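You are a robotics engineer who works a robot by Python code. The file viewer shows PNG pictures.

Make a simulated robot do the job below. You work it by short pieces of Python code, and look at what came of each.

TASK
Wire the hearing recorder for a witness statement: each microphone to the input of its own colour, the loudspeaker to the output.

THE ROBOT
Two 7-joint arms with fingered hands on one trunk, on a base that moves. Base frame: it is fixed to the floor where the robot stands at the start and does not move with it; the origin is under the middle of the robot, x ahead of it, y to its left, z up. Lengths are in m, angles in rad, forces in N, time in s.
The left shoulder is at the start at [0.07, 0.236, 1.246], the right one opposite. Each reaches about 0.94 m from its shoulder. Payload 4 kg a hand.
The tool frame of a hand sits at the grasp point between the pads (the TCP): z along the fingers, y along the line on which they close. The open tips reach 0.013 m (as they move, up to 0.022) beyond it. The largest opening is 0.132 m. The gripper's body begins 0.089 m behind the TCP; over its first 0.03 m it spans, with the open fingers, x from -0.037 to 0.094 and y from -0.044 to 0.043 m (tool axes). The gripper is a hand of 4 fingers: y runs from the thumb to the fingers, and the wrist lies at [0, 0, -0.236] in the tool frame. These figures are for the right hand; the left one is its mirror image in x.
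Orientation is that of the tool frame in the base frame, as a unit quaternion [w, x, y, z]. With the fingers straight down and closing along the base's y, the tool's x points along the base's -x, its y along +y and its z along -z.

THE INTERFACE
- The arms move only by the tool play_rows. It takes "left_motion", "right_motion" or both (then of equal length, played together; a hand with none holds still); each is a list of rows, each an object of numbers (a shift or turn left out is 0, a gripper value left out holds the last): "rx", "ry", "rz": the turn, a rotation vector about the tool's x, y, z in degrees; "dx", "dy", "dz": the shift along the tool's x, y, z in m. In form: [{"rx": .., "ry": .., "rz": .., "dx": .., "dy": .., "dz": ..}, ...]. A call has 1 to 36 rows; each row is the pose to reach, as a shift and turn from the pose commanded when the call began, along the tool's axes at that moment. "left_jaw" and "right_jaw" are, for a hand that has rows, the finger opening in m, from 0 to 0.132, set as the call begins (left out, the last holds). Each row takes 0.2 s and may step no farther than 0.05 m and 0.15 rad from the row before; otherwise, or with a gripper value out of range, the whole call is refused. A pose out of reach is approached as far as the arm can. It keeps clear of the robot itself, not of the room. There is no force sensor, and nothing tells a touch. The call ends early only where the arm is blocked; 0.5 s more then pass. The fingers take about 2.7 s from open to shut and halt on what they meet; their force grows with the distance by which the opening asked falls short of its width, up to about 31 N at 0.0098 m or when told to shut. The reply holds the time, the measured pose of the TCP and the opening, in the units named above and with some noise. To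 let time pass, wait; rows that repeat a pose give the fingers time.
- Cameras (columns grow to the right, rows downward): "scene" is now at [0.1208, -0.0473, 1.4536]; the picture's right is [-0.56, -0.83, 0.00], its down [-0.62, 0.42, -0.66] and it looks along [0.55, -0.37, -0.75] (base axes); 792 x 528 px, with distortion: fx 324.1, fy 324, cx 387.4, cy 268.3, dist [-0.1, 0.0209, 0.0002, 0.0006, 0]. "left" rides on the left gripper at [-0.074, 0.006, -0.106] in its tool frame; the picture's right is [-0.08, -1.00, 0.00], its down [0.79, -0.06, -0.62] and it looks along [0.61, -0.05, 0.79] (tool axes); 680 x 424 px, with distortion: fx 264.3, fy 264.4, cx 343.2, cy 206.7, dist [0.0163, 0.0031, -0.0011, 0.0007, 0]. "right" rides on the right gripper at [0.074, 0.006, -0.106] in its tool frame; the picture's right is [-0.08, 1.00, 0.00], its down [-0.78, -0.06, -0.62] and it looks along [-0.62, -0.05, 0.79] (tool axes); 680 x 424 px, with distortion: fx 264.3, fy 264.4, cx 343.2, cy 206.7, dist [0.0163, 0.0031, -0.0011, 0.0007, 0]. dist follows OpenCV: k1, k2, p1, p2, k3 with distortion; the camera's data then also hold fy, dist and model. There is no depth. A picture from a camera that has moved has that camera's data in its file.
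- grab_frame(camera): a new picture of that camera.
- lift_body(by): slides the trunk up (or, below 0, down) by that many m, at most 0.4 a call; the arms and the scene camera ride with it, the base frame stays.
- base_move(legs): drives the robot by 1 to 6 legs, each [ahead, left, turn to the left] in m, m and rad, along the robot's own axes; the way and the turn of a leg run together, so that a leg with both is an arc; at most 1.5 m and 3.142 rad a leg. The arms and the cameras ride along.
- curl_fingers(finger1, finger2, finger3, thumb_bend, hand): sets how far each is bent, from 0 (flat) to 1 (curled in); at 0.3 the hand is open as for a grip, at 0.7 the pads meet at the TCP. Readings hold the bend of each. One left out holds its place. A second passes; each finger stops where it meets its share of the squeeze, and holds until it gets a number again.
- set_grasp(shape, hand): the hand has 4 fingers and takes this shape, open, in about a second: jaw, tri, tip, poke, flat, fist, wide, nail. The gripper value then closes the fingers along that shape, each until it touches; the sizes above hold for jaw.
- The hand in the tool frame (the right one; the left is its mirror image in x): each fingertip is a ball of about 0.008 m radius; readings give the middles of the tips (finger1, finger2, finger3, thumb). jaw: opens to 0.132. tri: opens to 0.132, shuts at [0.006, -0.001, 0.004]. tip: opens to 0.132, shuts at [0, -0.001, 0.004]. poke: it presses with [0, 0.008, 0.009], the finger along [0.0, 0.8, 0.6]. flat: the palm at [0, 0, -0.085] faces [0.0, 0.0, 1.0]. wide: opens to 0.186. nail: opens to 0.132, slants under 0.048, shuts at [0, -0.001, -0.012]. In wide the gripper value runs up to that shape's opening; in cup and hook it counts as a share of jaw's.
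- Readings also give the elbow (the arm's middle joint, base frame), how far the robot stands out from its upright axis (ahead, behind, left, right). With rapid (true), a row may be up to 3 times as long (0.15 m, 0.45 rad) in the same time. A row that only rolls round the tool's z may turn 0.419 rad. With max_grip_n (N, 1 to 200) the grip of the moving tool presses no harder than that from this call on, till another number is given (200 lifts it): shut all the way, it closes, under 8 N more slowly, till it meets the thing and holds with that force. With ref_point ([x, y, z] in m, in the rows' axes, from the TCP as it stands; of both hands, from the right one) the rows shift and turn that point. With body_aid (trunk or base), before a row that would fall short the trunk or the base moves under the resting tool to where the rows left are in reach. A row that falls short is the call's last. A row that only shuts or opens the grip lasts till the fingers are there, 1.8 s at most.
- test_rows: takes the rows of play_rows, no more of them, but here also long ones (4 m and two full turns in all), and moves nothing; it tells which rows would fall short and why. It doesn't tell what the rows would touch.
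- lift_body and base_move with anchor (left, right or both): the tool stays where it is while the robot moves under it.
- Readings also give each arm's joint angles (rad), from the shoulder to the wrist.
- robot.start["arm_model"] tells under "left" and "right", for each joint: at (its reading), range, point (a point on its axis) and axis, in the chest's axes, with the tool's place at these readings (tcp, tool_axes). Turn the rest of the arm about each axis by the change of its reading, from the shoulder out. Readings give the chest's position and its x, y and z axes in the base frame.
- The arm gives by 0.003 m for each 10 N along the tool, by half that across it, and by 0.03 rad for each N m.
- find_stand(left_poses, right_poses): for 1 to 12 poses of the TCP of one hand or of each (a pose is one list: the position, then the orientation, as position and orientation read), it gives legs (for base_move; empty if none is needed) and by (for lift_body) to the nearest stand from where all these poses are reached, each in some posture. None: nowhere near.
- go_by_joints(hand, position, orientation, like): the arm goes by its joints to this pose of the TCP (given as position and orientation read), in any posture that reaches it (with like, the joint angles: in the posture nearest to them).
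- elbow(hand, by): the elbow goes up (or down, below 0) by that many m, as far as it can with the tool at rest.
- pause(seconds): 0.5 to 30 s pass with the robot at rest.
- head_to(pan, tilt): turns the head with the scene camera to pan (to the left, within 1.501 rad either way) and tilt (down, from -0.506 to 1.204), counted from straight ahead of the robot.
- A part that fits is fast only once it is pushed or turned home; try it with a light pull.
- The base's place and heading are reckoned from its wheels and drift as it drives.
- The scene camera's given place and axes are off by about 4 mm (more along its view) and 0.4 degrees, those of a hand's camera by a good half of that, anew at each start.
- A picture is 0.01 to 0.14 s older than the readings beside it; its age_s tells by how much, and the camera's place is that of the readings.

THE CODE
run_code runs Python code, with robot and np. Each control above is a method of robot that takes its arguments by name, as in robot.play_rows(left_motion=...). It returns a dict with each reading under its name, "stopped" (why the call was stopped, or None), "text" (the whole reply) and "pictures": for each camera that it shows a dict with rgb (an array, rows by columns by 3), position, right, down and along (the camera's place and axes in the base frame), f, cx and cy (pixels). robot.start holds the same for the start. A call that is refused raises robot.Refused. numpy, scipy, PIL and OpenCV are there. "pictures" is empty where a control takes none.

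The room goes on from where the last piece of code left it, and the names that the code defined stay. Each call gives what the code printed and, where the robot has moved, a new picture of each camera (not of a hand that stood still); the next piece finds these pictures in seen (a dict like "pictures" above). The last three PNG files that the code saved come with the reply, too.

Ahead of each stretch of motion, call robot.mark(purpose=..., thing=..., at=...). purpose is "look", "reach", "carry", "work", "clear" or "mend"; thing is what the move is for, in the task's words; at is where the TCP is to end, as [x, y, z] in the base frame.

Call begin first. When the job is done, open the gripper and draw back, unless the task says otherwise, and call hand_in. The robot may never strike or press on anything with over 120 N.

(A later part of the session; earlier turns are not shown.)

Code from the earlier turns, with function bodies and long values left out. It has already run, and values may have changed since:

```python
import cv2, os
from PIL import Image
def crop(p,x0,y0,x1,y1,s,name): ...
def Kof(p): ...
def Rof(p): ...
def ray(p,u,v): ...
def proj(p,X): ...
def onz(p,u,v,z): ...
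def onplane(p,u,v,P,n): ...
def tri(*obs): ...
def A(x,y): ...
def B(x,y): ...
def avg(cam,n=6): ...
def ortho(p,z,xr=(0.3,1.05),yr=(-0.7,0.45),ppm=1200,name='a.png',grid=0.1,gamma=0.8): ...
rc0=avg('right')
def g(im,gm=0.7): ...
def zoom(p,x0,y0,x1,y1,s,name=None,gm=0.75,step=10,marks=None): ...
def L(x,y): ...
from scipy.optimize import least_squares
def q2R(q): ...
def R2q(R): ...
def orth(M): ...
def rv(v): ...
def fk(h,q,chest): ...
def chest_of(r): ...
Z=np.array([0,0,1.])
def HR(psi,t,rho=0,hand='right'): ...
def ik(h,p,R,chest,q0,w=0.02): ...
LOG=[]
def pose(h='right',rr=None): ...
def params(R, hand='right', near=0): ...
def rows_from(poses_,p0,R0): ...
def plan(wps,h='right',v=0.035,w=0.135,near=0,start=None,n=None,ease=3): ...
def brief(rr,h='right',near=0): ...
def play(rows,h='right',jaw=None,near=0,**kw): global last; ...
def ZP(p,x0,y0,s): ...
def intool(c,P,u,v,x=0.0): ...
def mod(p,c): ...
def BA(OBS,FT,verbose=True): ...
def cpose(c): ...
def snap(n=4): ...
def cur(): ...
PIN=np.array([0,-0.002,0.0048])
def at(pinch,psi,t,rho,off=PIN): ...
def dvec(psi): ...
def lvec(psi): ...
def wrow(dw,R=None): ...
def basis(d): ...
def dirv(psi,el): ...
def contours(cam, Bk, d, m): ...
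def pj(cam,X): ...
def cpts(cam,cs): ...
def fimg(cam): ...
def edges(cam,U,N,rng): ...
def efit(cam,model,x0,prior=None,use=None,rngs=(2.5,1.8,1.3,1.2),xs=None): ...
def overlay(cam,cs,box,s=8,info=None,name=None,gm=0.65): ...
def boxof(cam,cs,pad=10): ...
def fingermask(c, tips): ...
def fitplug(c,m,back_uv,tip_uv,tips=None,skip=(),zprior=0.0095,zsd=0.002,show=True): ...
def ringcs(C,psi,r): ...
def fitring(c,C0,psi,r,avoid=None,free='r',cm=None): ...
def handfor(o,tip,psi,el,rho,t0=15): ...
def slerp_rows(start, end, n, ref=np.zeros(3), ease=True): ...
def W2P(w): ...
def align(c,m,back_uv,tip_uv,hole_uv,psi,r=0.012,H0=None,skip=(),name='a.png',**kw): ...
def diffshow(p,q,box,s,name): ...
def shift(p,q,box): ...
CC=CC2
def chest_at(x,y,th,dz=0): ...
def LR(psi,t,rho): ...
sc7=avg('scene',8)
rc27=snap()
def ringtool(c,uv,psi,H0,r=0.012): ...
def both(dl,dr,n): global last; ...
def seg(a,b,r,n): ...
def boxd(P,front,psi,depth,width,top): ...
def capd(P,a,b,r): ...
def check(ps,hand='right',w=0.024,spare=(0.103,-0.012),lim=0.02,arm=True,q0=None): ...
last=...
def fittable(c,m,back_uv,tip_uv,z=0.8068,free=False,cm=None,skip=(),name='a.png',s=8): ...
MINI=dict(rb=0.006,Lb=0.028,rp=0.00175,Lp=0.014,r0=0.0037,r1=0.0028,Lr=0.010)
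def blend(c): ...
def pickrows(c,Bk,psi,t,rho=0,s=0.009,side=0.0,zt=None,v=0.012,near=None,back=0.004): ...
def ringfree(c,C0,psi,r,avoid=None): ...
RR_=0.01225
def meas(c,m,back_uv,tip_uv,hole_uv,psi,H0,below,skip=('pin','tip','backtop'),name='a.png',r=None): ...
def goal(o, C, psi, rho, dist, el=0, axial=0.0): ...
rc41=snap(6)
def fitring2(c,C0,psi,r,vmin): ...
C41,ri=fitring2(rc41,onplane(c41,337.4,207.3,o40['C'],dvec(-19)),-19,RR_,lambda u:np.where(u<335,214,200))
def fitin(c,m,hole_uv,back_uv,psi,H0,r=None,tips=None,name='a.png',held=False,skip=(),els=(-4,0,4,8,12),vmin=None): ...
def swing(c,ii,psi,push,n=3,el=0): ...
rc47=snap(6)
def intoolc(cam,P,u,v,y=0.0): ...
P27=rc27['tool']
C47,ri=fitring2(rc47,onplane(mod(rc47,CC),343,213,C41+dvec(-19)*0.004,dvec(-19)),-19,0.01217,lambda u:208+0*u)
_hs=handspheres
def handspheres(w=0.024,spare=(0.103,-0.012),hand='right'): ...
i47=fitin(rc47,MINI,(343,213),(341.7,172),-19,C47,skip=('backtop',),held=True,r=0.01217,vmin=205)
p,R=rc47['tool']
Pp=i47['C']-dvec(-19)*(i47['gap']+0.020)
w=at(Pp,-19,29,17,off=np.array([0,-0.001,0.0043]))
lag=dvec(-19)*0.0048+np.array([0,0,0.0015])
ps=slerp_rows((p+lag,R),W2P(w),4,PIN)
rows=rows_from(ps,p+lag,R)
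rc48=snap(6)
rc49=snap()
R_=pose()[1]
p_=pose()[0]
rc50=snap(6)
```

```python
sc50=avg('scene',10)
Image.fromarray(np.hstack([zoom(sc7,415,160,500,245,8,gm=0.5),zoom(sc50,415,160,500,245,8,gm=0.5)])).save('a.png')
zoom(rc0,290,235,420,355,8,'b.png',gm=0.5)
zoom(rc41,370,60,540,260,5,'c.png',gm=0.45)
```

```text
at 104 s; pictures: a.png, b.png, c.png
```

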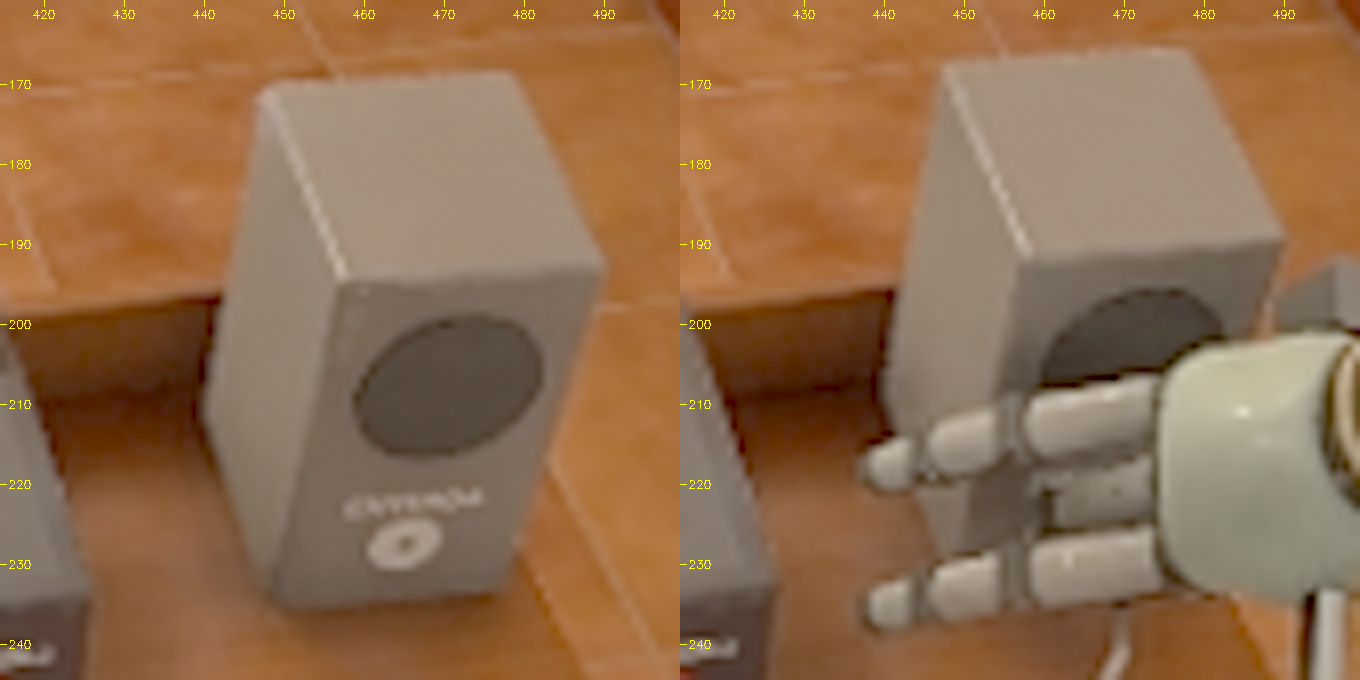

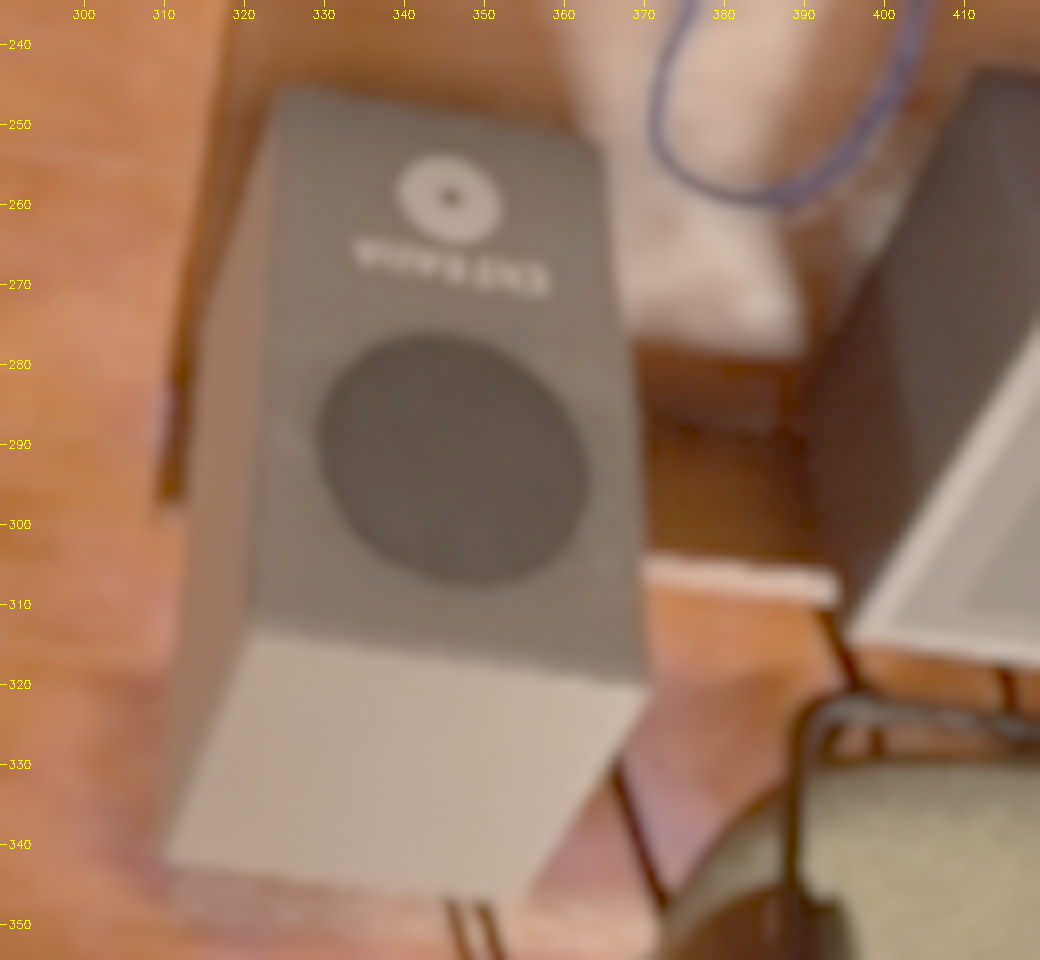

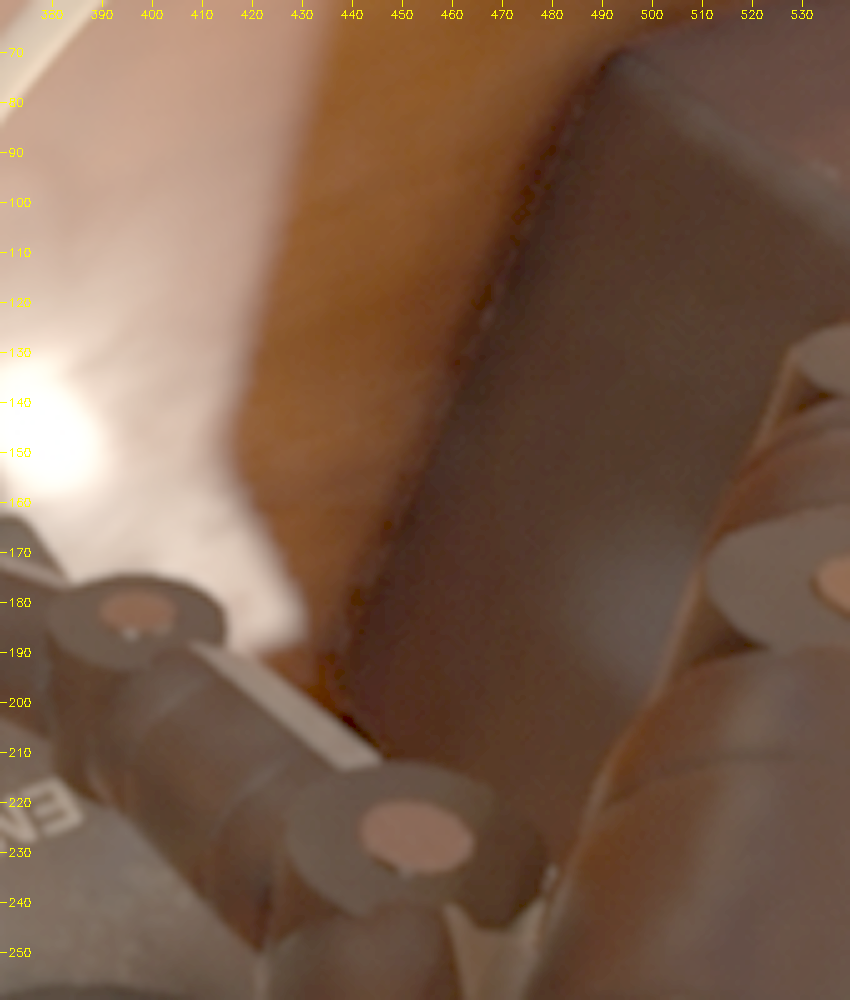

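```python
c0=mod(rc0,CC);print('rail foot (old frame)',onz(c0,380,288.5,0.8005),'top inner',onz(c0,380,304.5,0.85),'new frame',onz(sc7,438,208.5,0.801),'spk corner',onz(sc7,439.5,212.5,0.801),'now',onz(sc50,447.5,167.5,0.941),'before',onz(sc7,447.5,170.5,0.941))
R_=pose()[1];p_=pose()[0]
play([wrow(dvec(-19)*0.0025*k+np.array([0,0,0.0003*k]),R_) for k in (1,2,3,4)]);print('got',(pose()[0]-p_)@dvec(-19))
rc51=snap(6);diffshow(rc50,rc51,(300,135,385,250),8,'b.png')
```

```text
rail foot (old frame) [ 0.8988 -0.4642  0.8005] top inner [ 0.8837 -0.4698  0.85  ] new frame [ 0.8844 -0.5202  0.801 ] spk corner [ 0.8681 -0.5152  0.801 ] now [ 0.88  -0.525  0.941] before [ 0.8723 -0.5217  0.941 ]
t 105.1 stopped None right [ 0.7546 -0.5264  0.8338] [-19.   29.1  16.6] w 0.0084 q [1.344, 0.932, -1.667, 1.48, -0.696, -0.129, 0.545] elbow [0.3146, -0.5923, 1.1845] chest [0.2011, -0.0306, 1.2371]
  tips [[0.0226, 0.0785, 0.0042], [0.0002, 0.0093, 0.0042], [-0.0225, 0.0782, 0.0039], [-0.0005, -0.0126, 0.0021]] [0.26, 0.7, 0.26, 0.67]
  > right joints allow a turn about the tool's z of: [6.283, -3.84]
got 0.008381187579714667
at 105 s; pictures: scene, right, b.png
```

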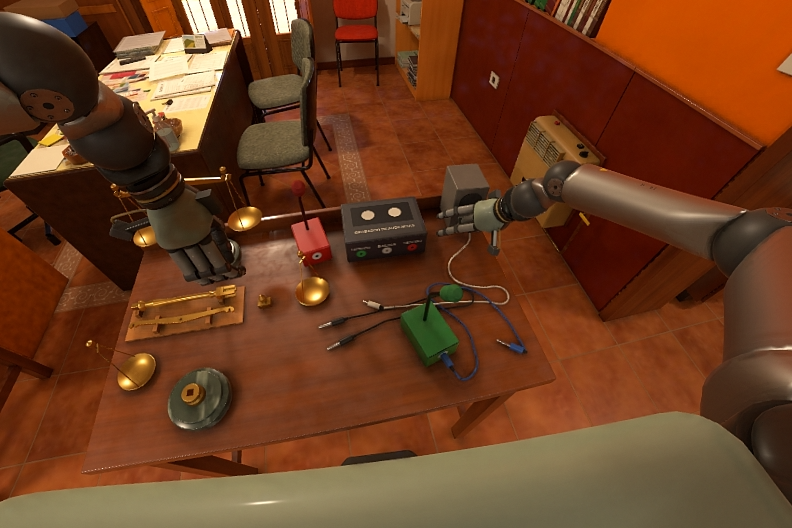

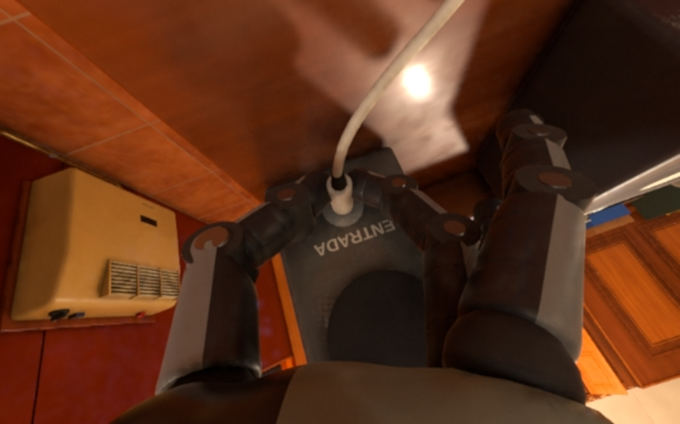

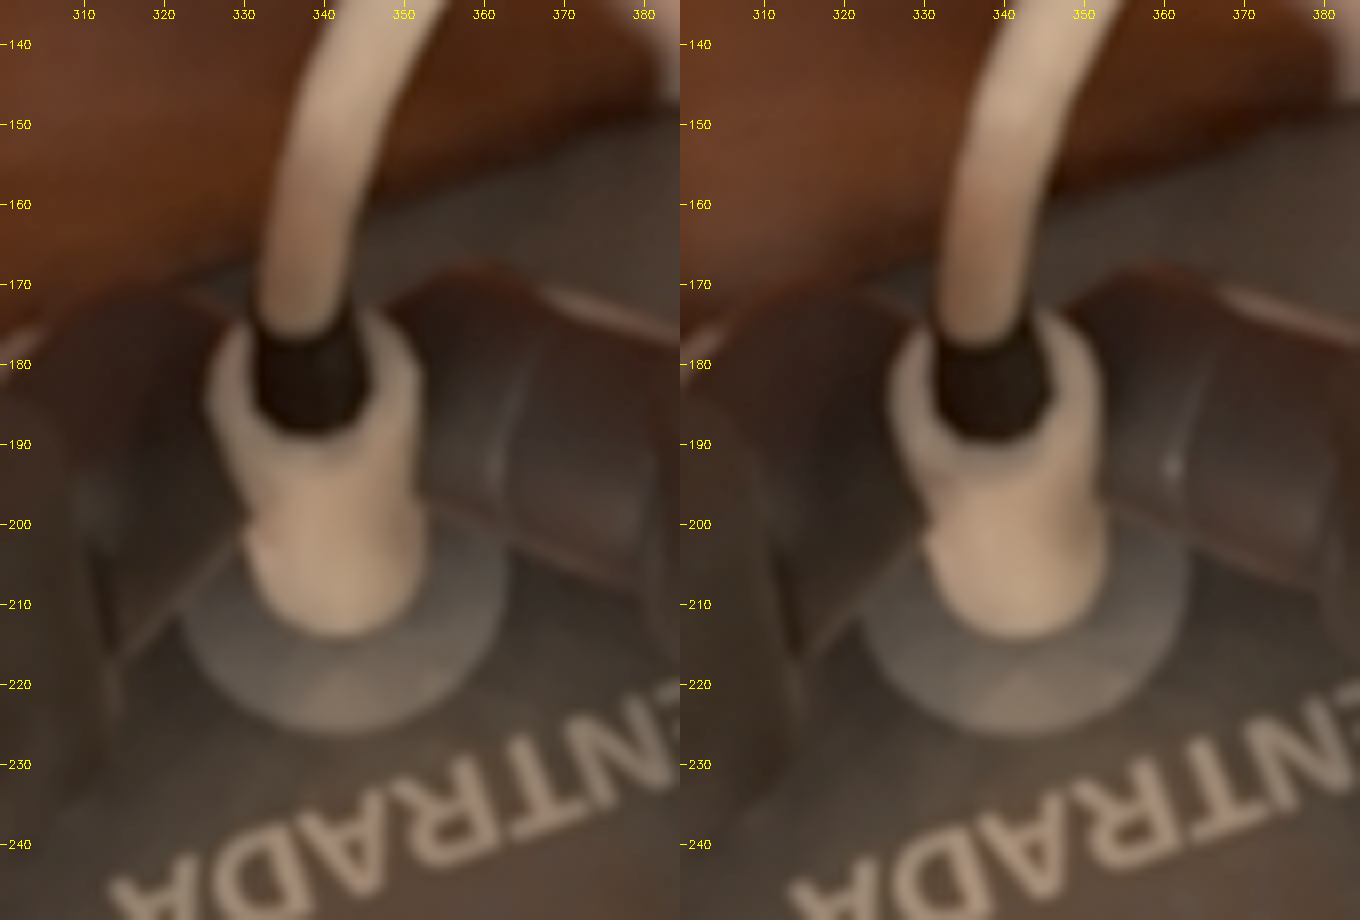

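```python
import inspect
from PIL import Image
rc52=snap(6); sc52=avg('scene',6)
Image.fromarray(np.uint8(np.clip(rc52['rgb'],0,255))).resize((1360,848),Image.LANCZOS).save('b.png')
Image.fromarray(np.uint8(np.clip(sc52['rgb'],0,255))).resize((1584,1056),Image.LANCZOS).save('c.png')
zoom(rc52,280,150,400,270,8,'a.png')
print(last['text'][:1500])
```

```text
time: 105.1
left_position: [0.6984, 0.019, 1.0488]
left_orientation: [-0.056, -0.606, 0.792, -0.043]
left_width: 0.0113
left_shape: jaw
left_bend: [0.66, 0.67, 0.66, 0.67]
left_fingertips: [[-0.0229, 0.014, 0.0058], [-0.0005, 0.0149, 0.0054], [0.0224, 0.0156, 0.0063], [-0.0001, -0.0149, 0.0043]]
left_joint angles: [2.265, 0.857, -2.046, 2.114, -1.255, 0.449, -0.257]
left_elbow: [0.6101, 0.3367, 1.388]
right_position: [0.7546, -0.5264, 0.8338]
right_orientation: [0.268, 0.194, 0.939, 0.097]
right_width: 0.0084
right_shape: tip
right_bend: [0.26, 0.7, 0.26, 0.67]
right_fingertips: [[0.0226, 0.0785, 0.0042], [0.0002, 0.0093, 0.0042], [-0.0225, 0.0782, 0.0039], [-0.0005, -0.0126, 0.0021]]
right_joint angles: [1.344, 0.932, -1.667, 1.48, -0.696, -0.129, 0.545]
right_elbow: [0.3146, -0.5923, 1.1845]
right joints allow a turn about the tool's z of: [6.283, -3.84]
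trunk travel left (down, up): [-0.72, 0.22]
robot x, y, heading: [0.1979, -0.032, -0.332]
stands out: [0.723, 0.288, 0.557, 0.568]
chest position: [0.2011, -0.0306, 1.2371]
chest axes: [[0.9455, -0.3256, -0.0032], [0.3256, 0.9455, 0.0005], [0.0029, -0.0016, 1.0]]
head pan, tilt: [-0.122, 0.92]
at 105 s; pictures: b.png, c.png, a.png
```

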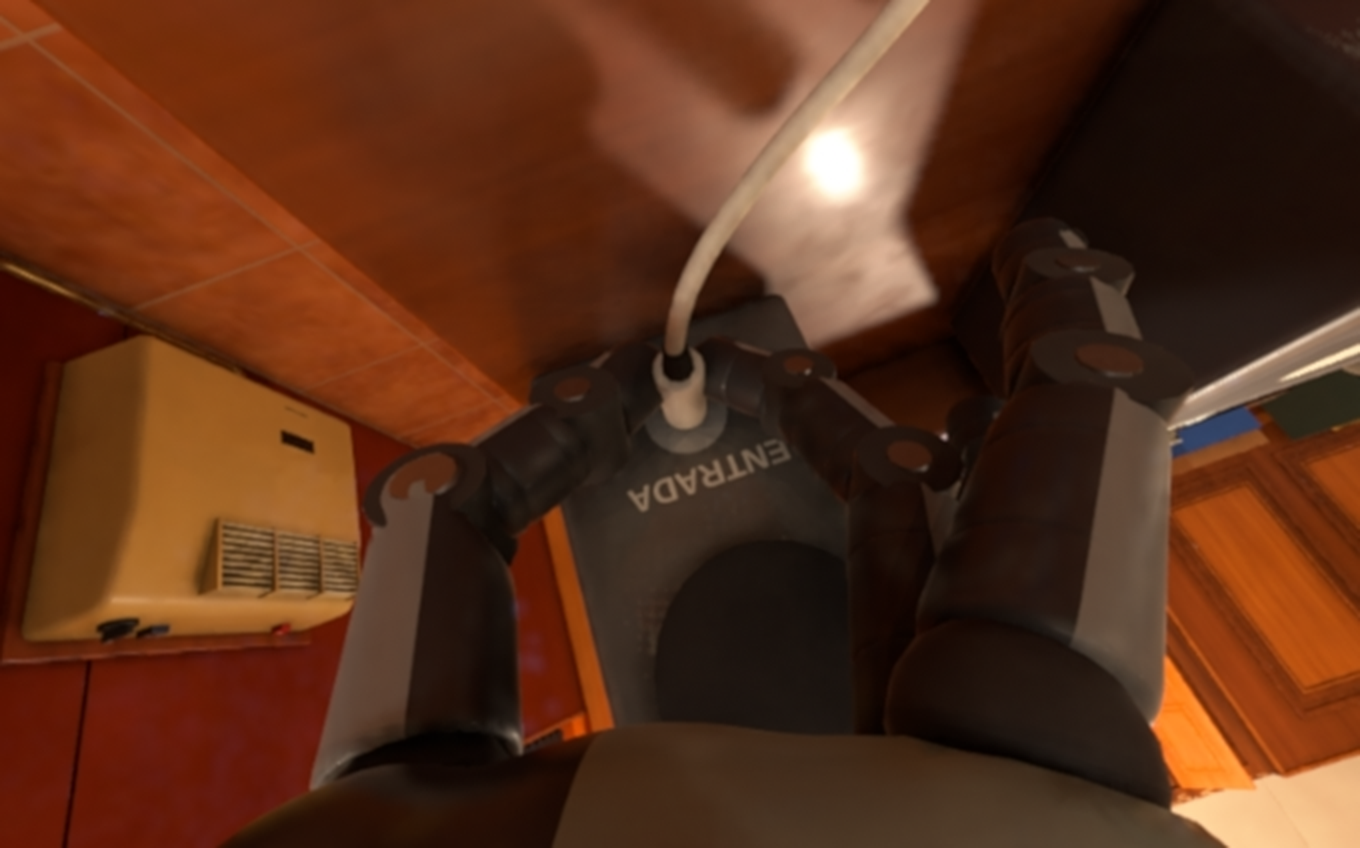

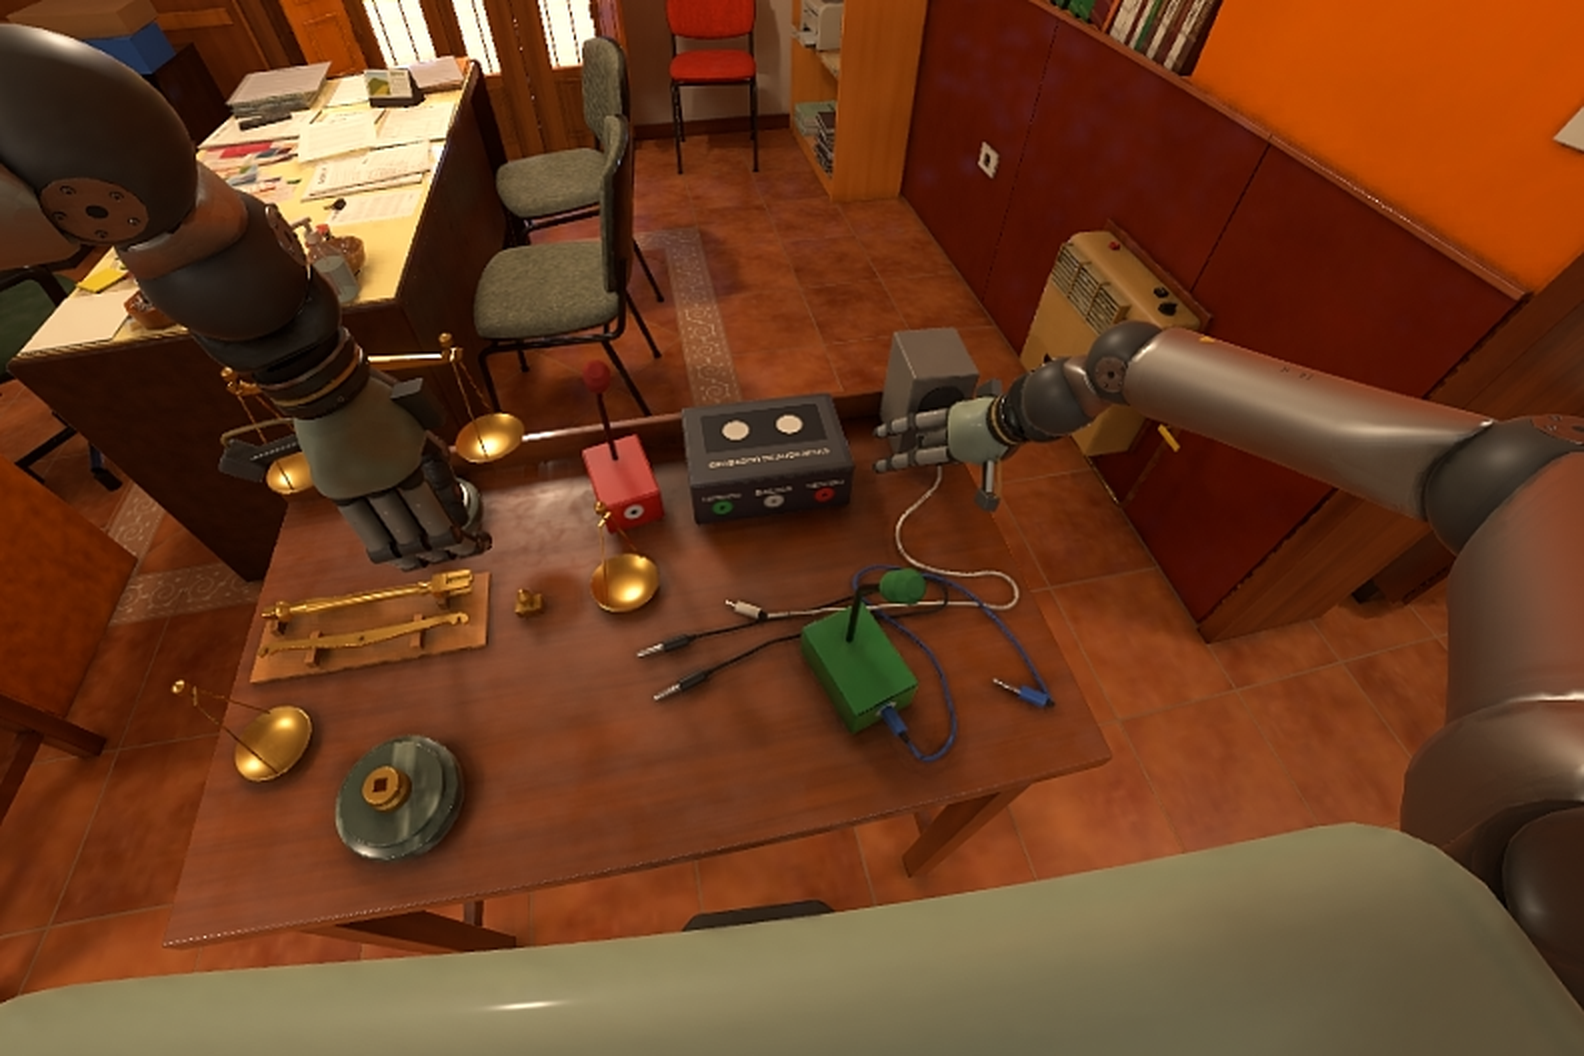

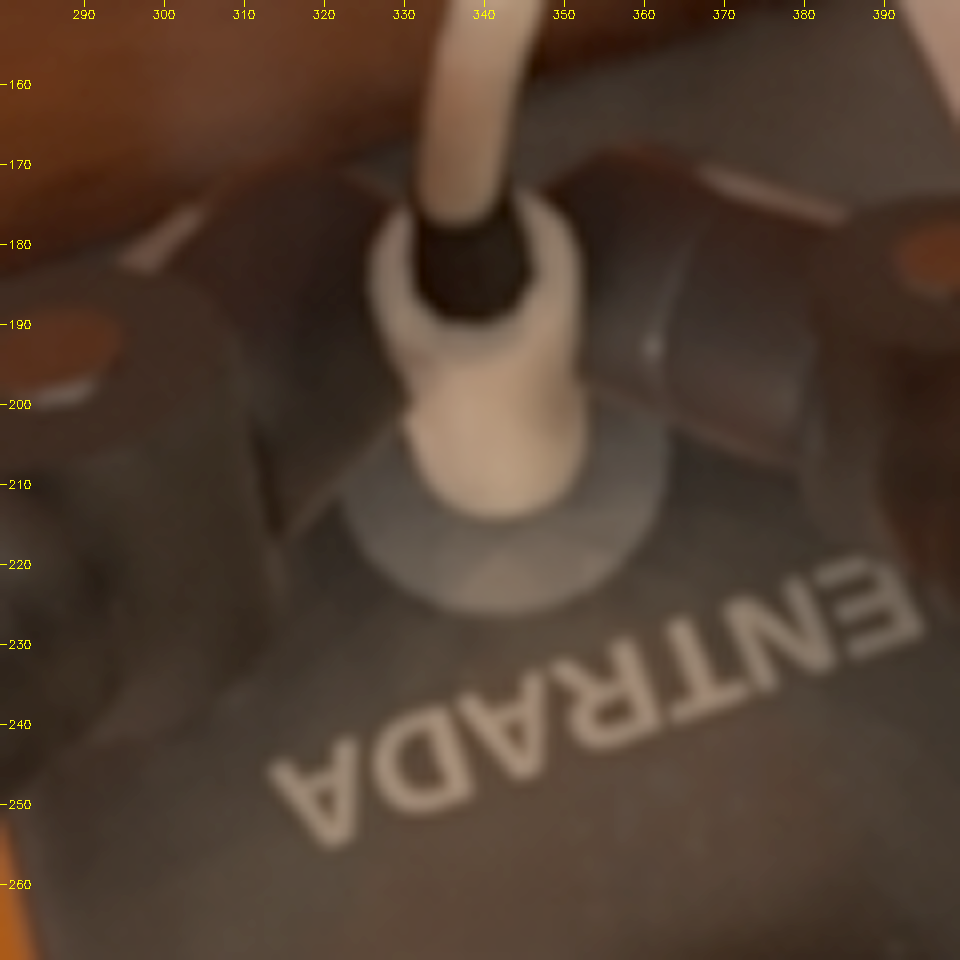

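```python
p0,R0=pose()
robot.mark(purpose='work',thing='loudspeaker plug',at=list(p0+dvec(-19)*0.004))
play([wrow(dvec(-19)*0.002),wrow(dvec(-19)*0.004)],near=-19)
print('moved',(pose()[0]-p0)@dvec(-19)*1000)
rc53=snap(6); sc53=avg('scene',6)
diffshow(rc52,rc53,(305,160,380,240),8,'a.png')
print('ring shift',shift(rc52,rc53,(315,218,395,260)),'plug shift',shift(rc52,rc53,(326,172,353,198)))
print('speaker shift',shift(sc52,sc53,(440,160,492,192)))
diffshow(sc52,sc53,(420,150,510,240),7,'b.png')
```

```text
t 105.7 stopped None right [ 0.7559 -0.5278  0.8331] [-19.   28.9  16.6] w 0.0085 q [1.342, 0.925, -1.667, 1.468, -0.698, -0.122, 0.541] elbow [0.3173, -0.5946, 1.1855] chest [0.2, -0.0304, 1.2382]
  tips [[0.0226, 0.0785, 0.0042], [0.0002, 0.0093, 0.0042], [-0.0225, 0.0782, 0.0039], [-0.0005, -0.0126, 0.0021]] [0.26, 0.7, 0.26, 0.67]
  > right joints allow a turn about the tool's z of: [6.283, -3.84]
moved 1.684969564519123
ring shift [-0.06  0.39] plug shift [-0.37 -0.07]
speaker shift [0.02 0.1 ]
at 106 s; pictures: scene, a.png, b.png
```

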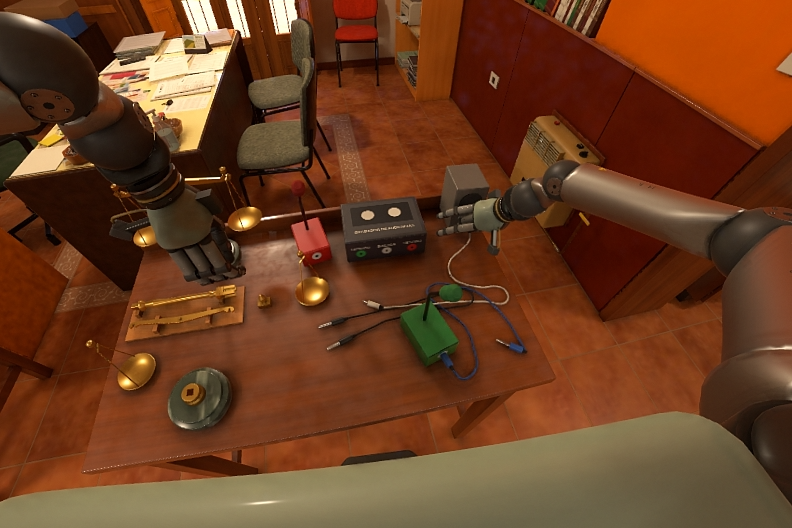

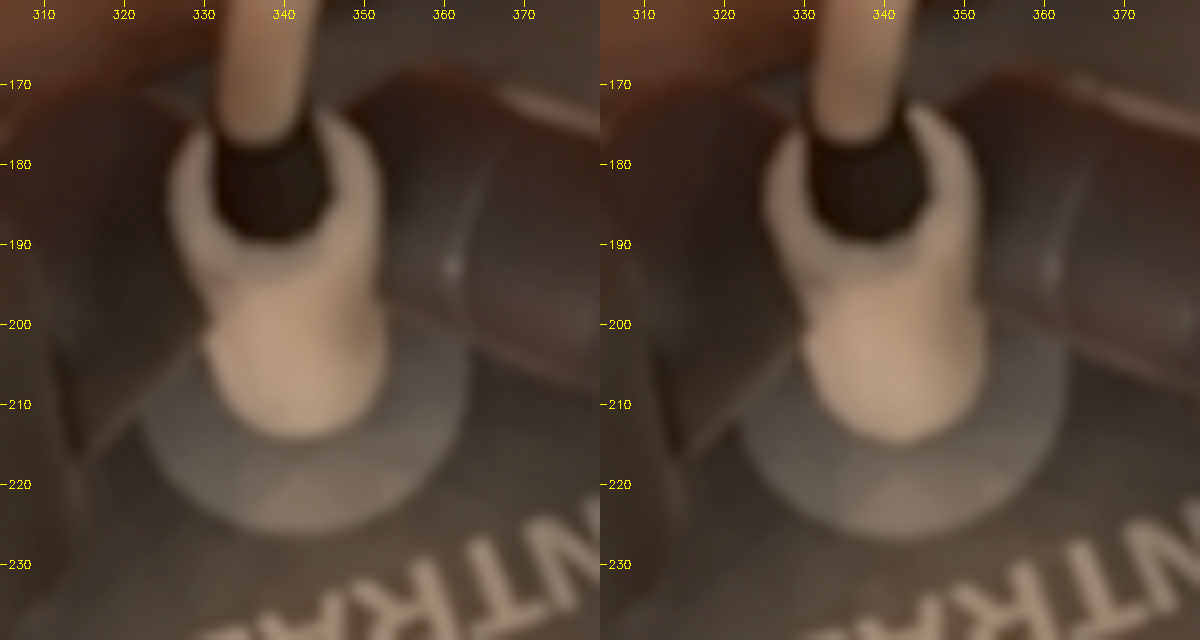

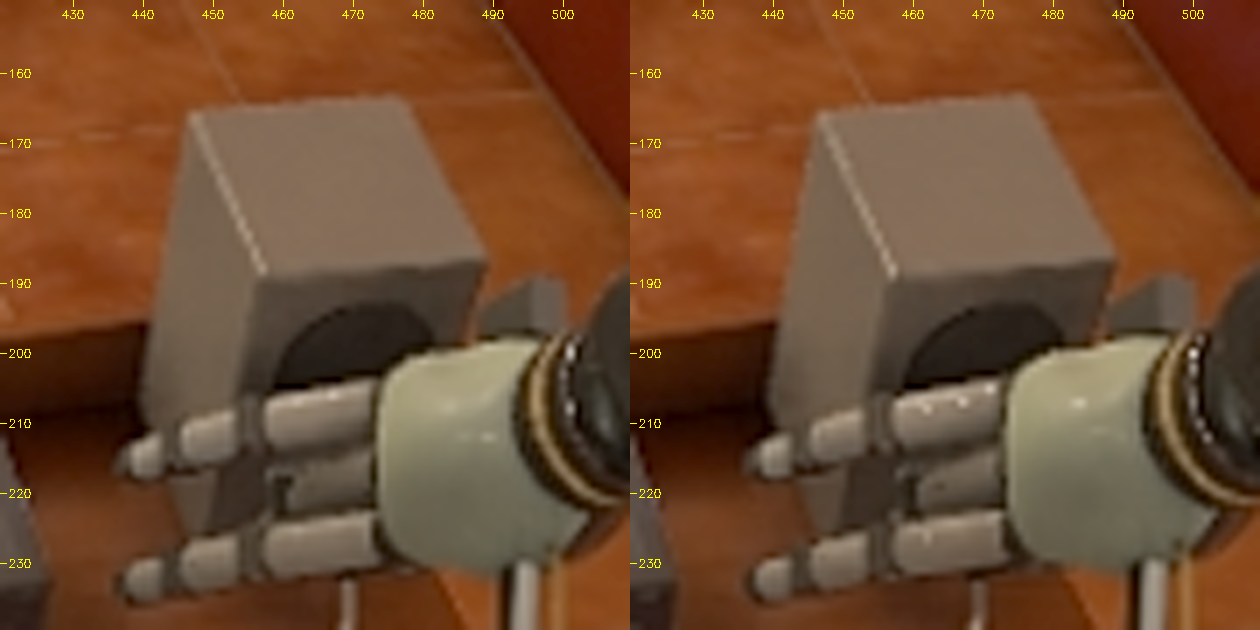

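```python
H0=np.array([0.7559,-0.5278,0.831])+dvec(-19)*0.026
ii=fitin(rc53,MINI,(342.7,208),(338.7,184.5),-19,H0,held=True,vmin=203)
print(CC, RR_)
for r_ in LOG[-8:]: print(r_['time'],r_['right_position'],r_['right_width'],r_['chest position'])
```

```text
ring [ 0.7815 -0.5364  0.8307] gap 3.3 mm heading -21.9 elev -2.0 sd [0.0002 0.6955 0.3586]
back in tool [ 4.6208  0.2529 -0.5894] front in tool [-19.5924  -1.3372  13.3818] hole in tool [-22.4197  -1.5229  15.0131]
[ 0.002   0.0002 -0.0017 -0.0037 -0.0025  0.0006] 0.01225
97.1 [0.7363, -0.5147, 0.8332] 0.0071 [0.2016, -0.0296, 1.2376]
98.5 [0.7386, -0.5215, 0.8343] 0.0074 [0.2012, -0.0294, 1.2376]
99.6 [0.7438, -0.5227, 0.832] 0.0074 [0.2021, -0.0289, 1.2369]
100.9 [0.7408, -0.5203, 0.835] 0.0181 [0.2014, -0.0305, 1.2372]
102.8 [0.7412, -0.5208, 0.8346] 0.0086 [0.2018, -0.0305, 1.2372]
104.0 [0.7467, -0.5236, 0.8328] 0.0085 [0.2015, -0.0305, 1.2371]
105.1 [0.7546, -0.5264, 0.8338] 0.0084 [0.2011, -0.0306, 1.2371]
105.7 [0.7559, -0.5278, 0.8331] 0.0085 [0.2, -0.0304, 1.2382]
at 106 s; pictures: a.png
```

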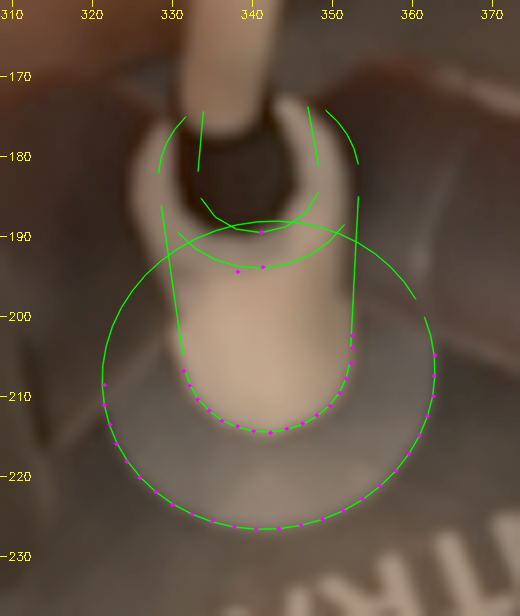

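```python
p0,R0=pose()
robot.mark(purpose='work',thing='loudspeaker plug',at=list(p0+dvec(-19)*0.003))
play([wrow(dvec(-19)*0.0015),wrow(dvec(-19)*0.003)],near=-19)
print('moved',(pose()[0]-p0)@dvec(-19)*1000)
rc54=snap(6); sc54=avg('scene',6)
diffshow(rc53,rc54,(305,160,380,240),8,'a.png')
print('ring shift',shift(rc53,rc54,(315,218,395,260)),'plug shift',shift(rc53,rc54,(326,172,353,198)))
print('speaker shift',shift(sc53,sc54,(440,160,492,192)), 'recorder',shift(sc53,sc54,(340,195,425,260)))
```

```text
t 106.4 stopped None right [ 0.7559 -0.53    0.8331] [-19.2  28.7  16.7] w 0.0088 q [1.344, 0.92, -1.667, 1.454, -0.702, -0.115, 0.538] elbow [0.3186, -0.5892, 1.1844] chest [0.1995, -0.0313, 1.2374]
  tips [[0.0226, 0.0785, 0.0042], [0.0002, 0.0093, 0.0042], [-0.0225, 0.0782, 0.0039], [-0.0005, -0.0126, 0.0021]] [0.26, 0.7, 0.26, 0.67]
  > right joints allow a turn about the tool's z of: [6.283, -3.84]
moved 0.7162499398057381
ring shift [0.02 0.25] plug shift [-0.53 -0.01]
speaker shift [ 0.08 -0.05] recorder [-0.06 -0.  ]
at 106 s; pictures: scene, a.png
```

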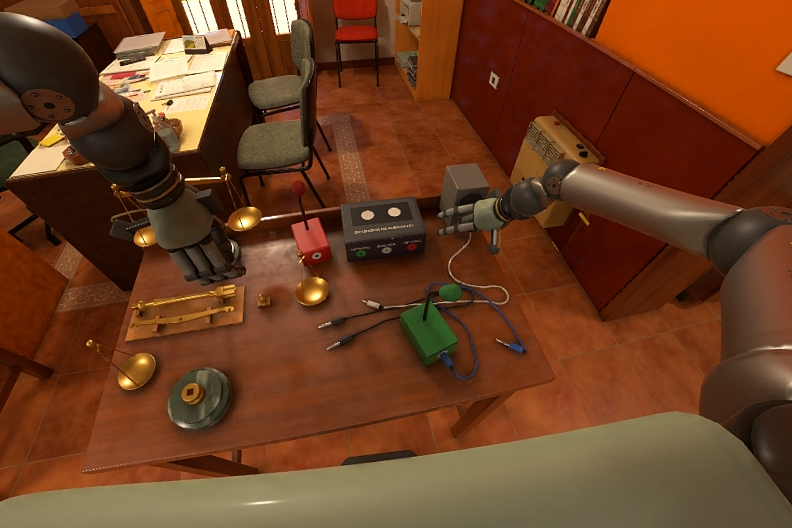

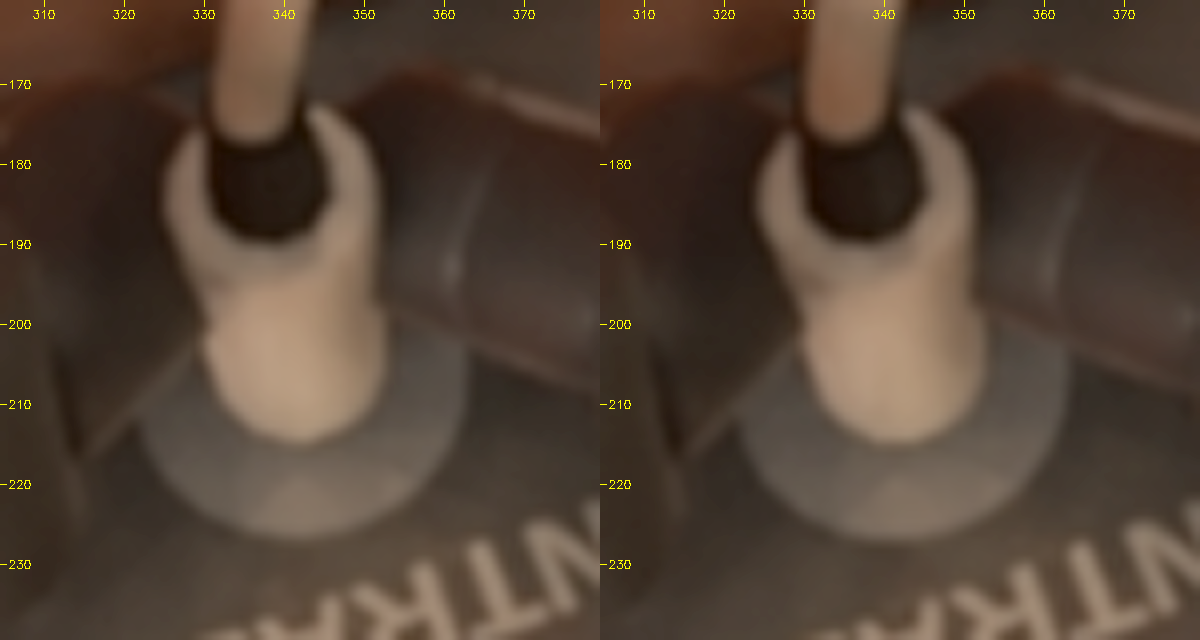

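```python
names=[f'rc{i}' for i in range(42,55) if f'rc{i}' in globals()]
ims=[]
for n in names:
    c=globals()[n]
    z_=zoom(c,305,150,385,245,4); cv2.putText(z_,n,(200,370),0,0.7,(0,255,0),2); ims.append(z_)
    print(n,c['tool'][0].round(4),params(c['tool'][1],near=-19).round(1))
while len(ims)%5: ims.append(np.zeros_like(ims[0]))
Image.fromarray(np.vstack([np.hstack(ims[i:i+5]) for i in range(0,len(ims),5)])).save('a.png')
```

```text
rc42 [ 0.7368 -0.5192  0.8438] [-13.5  18.9  22.4]
rc43 [ 0.7342 -0.5147  0.8304] [-13.6  18.8  22.3]
rc44 [ 0.7343 -0.5129  0.834 ] [-23.4  19.8  20. ]
rc45 [ 0.7337 -0.5132  0.8334] [-23.1  19.9  20.1]
rc46 [ 0.7385 -0.5211  0.834 ] [-13.9  16.   20.3]
rc47 [ 0.7417 -0.5216  0.8341] [-13.9  15.8  20.3]
rc48 [ 0.7399 -0.5199  0.8353] [-19.   29.5  16.9]
rc49 [ 0.7395 -0.5188  0.8344] [-18.9  29.5  16.8]
rc50 [ 0.7465 -0.5215  0.8333] [-18.9  29.1  16.7]
rc51 [ 0.7547 -0.5259  0.8351] [-19.1  29.1  16.7]
rc52 [ 0.7547 -0.5259  0.8351] [-19.1  29.1  16.7]
rc53 [ 0.7564 -0.5268  0.8334] [-19.1  28.9  16.7]
rc54 [ 0.7563 -0.5295  0.8325] [-19.2  28.7  16.6]
at 106 s; pictures: a.png
```

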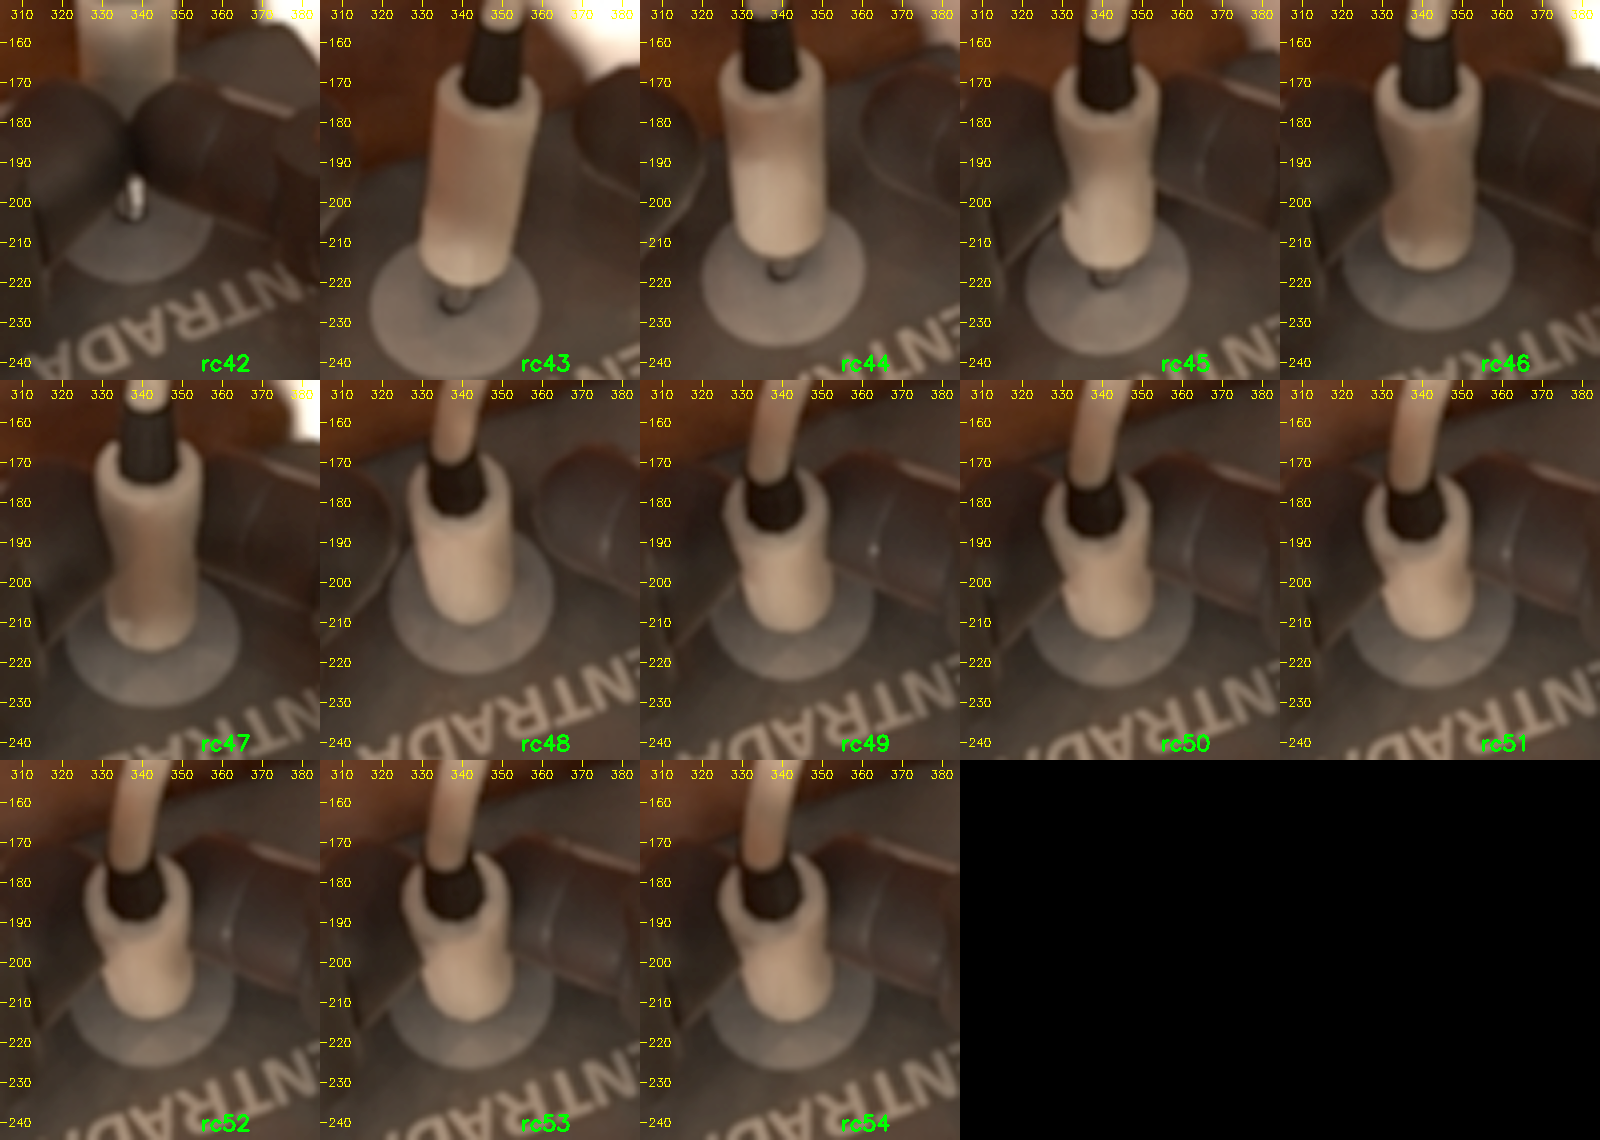

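```python
def fitin2(c,m,hole_uv,back_uv,psi,H0,vmin,gap0=0.004,r=None,s=8):
    r=r or RR_;cm=mod(c,CC);C0=onplane(cm,*hole_uv,H0,dvec(psi))
    a_,b_=np.array(back_uv,float),np.array(hole_uv,float)
    def use(U,nm):
        t=np.clip((U-a_)@(b_-a_)/((b_-a_)@(b_-a_)),0,1);ok=np.linalg.norm(U-a_-t[:,None]*(b_-a_),axis=1)>14.5
        ok|=U[:,1]>b_[1]+3
        return (ok&(U[:,1]>vmin)).astype(float)
    C,ri=efit(cm,lambda y:ringcs(y,psi,r),C0,use=use,xs=[.001]*3)
    def model(y):
        d=dirv(y[1],y[2]);return [k for k in contours(cm,C-d*(y[0]+m['Lb']),d,m) if k[0] in ('backlow','backtop','front','relfoot')]
    a=least_squares(lambda a:pj(cm,C-dirv(a[0],a[1])*(gap0+m['Lb']))[0]-back_uv,[psi,0]).x
    y,info=efit(cm,model,[gap0,a[0],a[1]],xs=[.001,1,1],rngs=(1.8,1.5,1.2,1.0))
    print('ring',C,'gap %.1f mm heading %.1f elev %.1f'%(y[0]*1000,y[1],y[2]),'sd',info['sd'].round(4))
    cs=model(y)+ringcs(C,psi,r)
    u,v=int(hole_uv[0]),int(hole_uv[1])
    im=overlay(cm,cs,(u-28,v-55,u+28,v+25),s,{k:np.concatenate([info[k],ri[k]]) for k in ('E','W')})
    d=dirv(y[1],y[2]);return dict(C=C,d=d,Bk=C-d*(y[0]+m['Lb']),gap=y[0],im=im)
ims=[]
for c,h,b,vm in [(rc47,(342.3,214),(342,169),205),(rc48,(342.5,203.5),(340,177),195),(rc49,(342.3,205.5),(338.5,181),203),(rc52,(342.3,207.3),(339,183),203),(rc54,(342.3,207.8),(338,183),203)]:
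    H=c['tool'][0]+dvec(-19)*0.026;H[2]=0.831
    o=fitin2(c,MINI,h,b,-19,H,vm,s=6);ims.append(o['im'])
Image.fromarray(np.hstack(ims)).save('a.png')
```

```text
ring [ 0.7642 -0.5273  0.8316] gap 4.1 mm heading -18.6 elev 2.3 sd [0.0001 0.1436 0.3139]
ring [ 0.7668 -0.5291  0.8303] gap 4.1 mm heading -20.6 elev 0.2 sd [0.0002 0.1043 0.259 ]
ring [ 0.7669 -0.5284  0.8301] gap 3.5 mm heading -19.4 elev -0.7 sd [0.0002 0.1005 0.2338]
ring [ 0.7805 -0.5355  0.8321] gap 3.6 mm heading -19.6 elev -2.1 sd [0.0002 0.1018 0.2346]
ring [ 0.7814 -0.5392  0.8299] gap 3.8 mm heading -19.2 elev -1.7 sd [0.0003 0.1084 0.2517]
at 106 s; pictures: a.png
```

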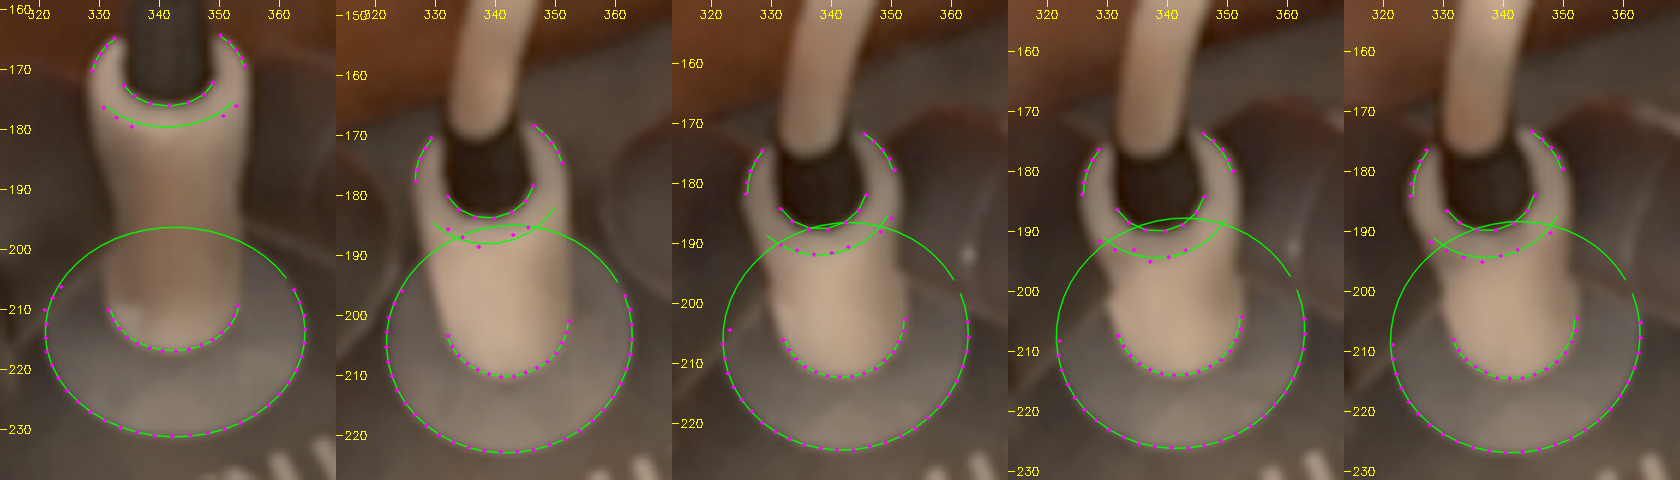

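```python
p0,R0=pose()
robot.mark(purpose='work',thing='loudspeaker plug',at=list(p0+dvec(-19)*0.002-Z*0.001))
play([wrow(dvec(-19)*0.0005-Z*0.00125),wrow(dvec(-19)*0.001-Z*0.0025)],near=-19)
print('moved',(pose()[0]-p0)@dvec(-19)*1000,(pose()[0]-p0)[2]*1000)
rc55=snap(6); sc55=avg('scene',6)
diffshow(rc54,rc55,(305,160,380,240),8,'a.png')
print('ring shift',shift(rc54,rc55,(315,218,395,260)),'plug shift',shift(rc54,rc55,(326,172,353,198)))
print('speaker shift',shift(sc54,sc55,(440,160,492,192)))
sh=shift(rc54,rc55,(315,218,395,260));sp=shift(rc54,rc55,(326,172,353,198))
H=rc55['tool'][0]+dvec(-19)*0.026;H[2]=0.831
o=fitin2(rc55,MINI,np.array((342.3,207.8))+sh,np.array((338,183))+sp,-19,H,203);Image.fromarray(o['im']).save('b.png')
```

```text
t 107.0 stopped None right [ 0.7591 -0.5301  0.8309] [-19.2  28.8  16.6] w 0.0087 q [1.34, 0.915, -1.667, 1.445, -0.698, -0.113, 0.536] elbow [0.3177, -0.5887, 1.1791] chest [0.199, -0.0309, 1.2374]
  tips [[0.0226, 0.0785, 0.0042], [0.0003, 0.0079, 0.0041], [-0.0225, 0.0782, 0.0039], [-0.0005, -0.0126, 0.0021]] [0.26, 0.7, 0.26, 0.67]
  > right joints allow a turn about the tool's z of: [6.283, -3.84]
moved 3.058216257363508 -2.1999999999999797
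ring shift [-0.25  1.93] plug shift [-0.15 -0.24]
speaker shift [0.1  0.09]
ring [ 0.7806 -0.5389  0.8307] gap 3.7 mm heading -20.0 elev -0.1 sd [0.0002 0.0979 0.2556]
at 107 s; pictures: scene, a.png, b.png
```

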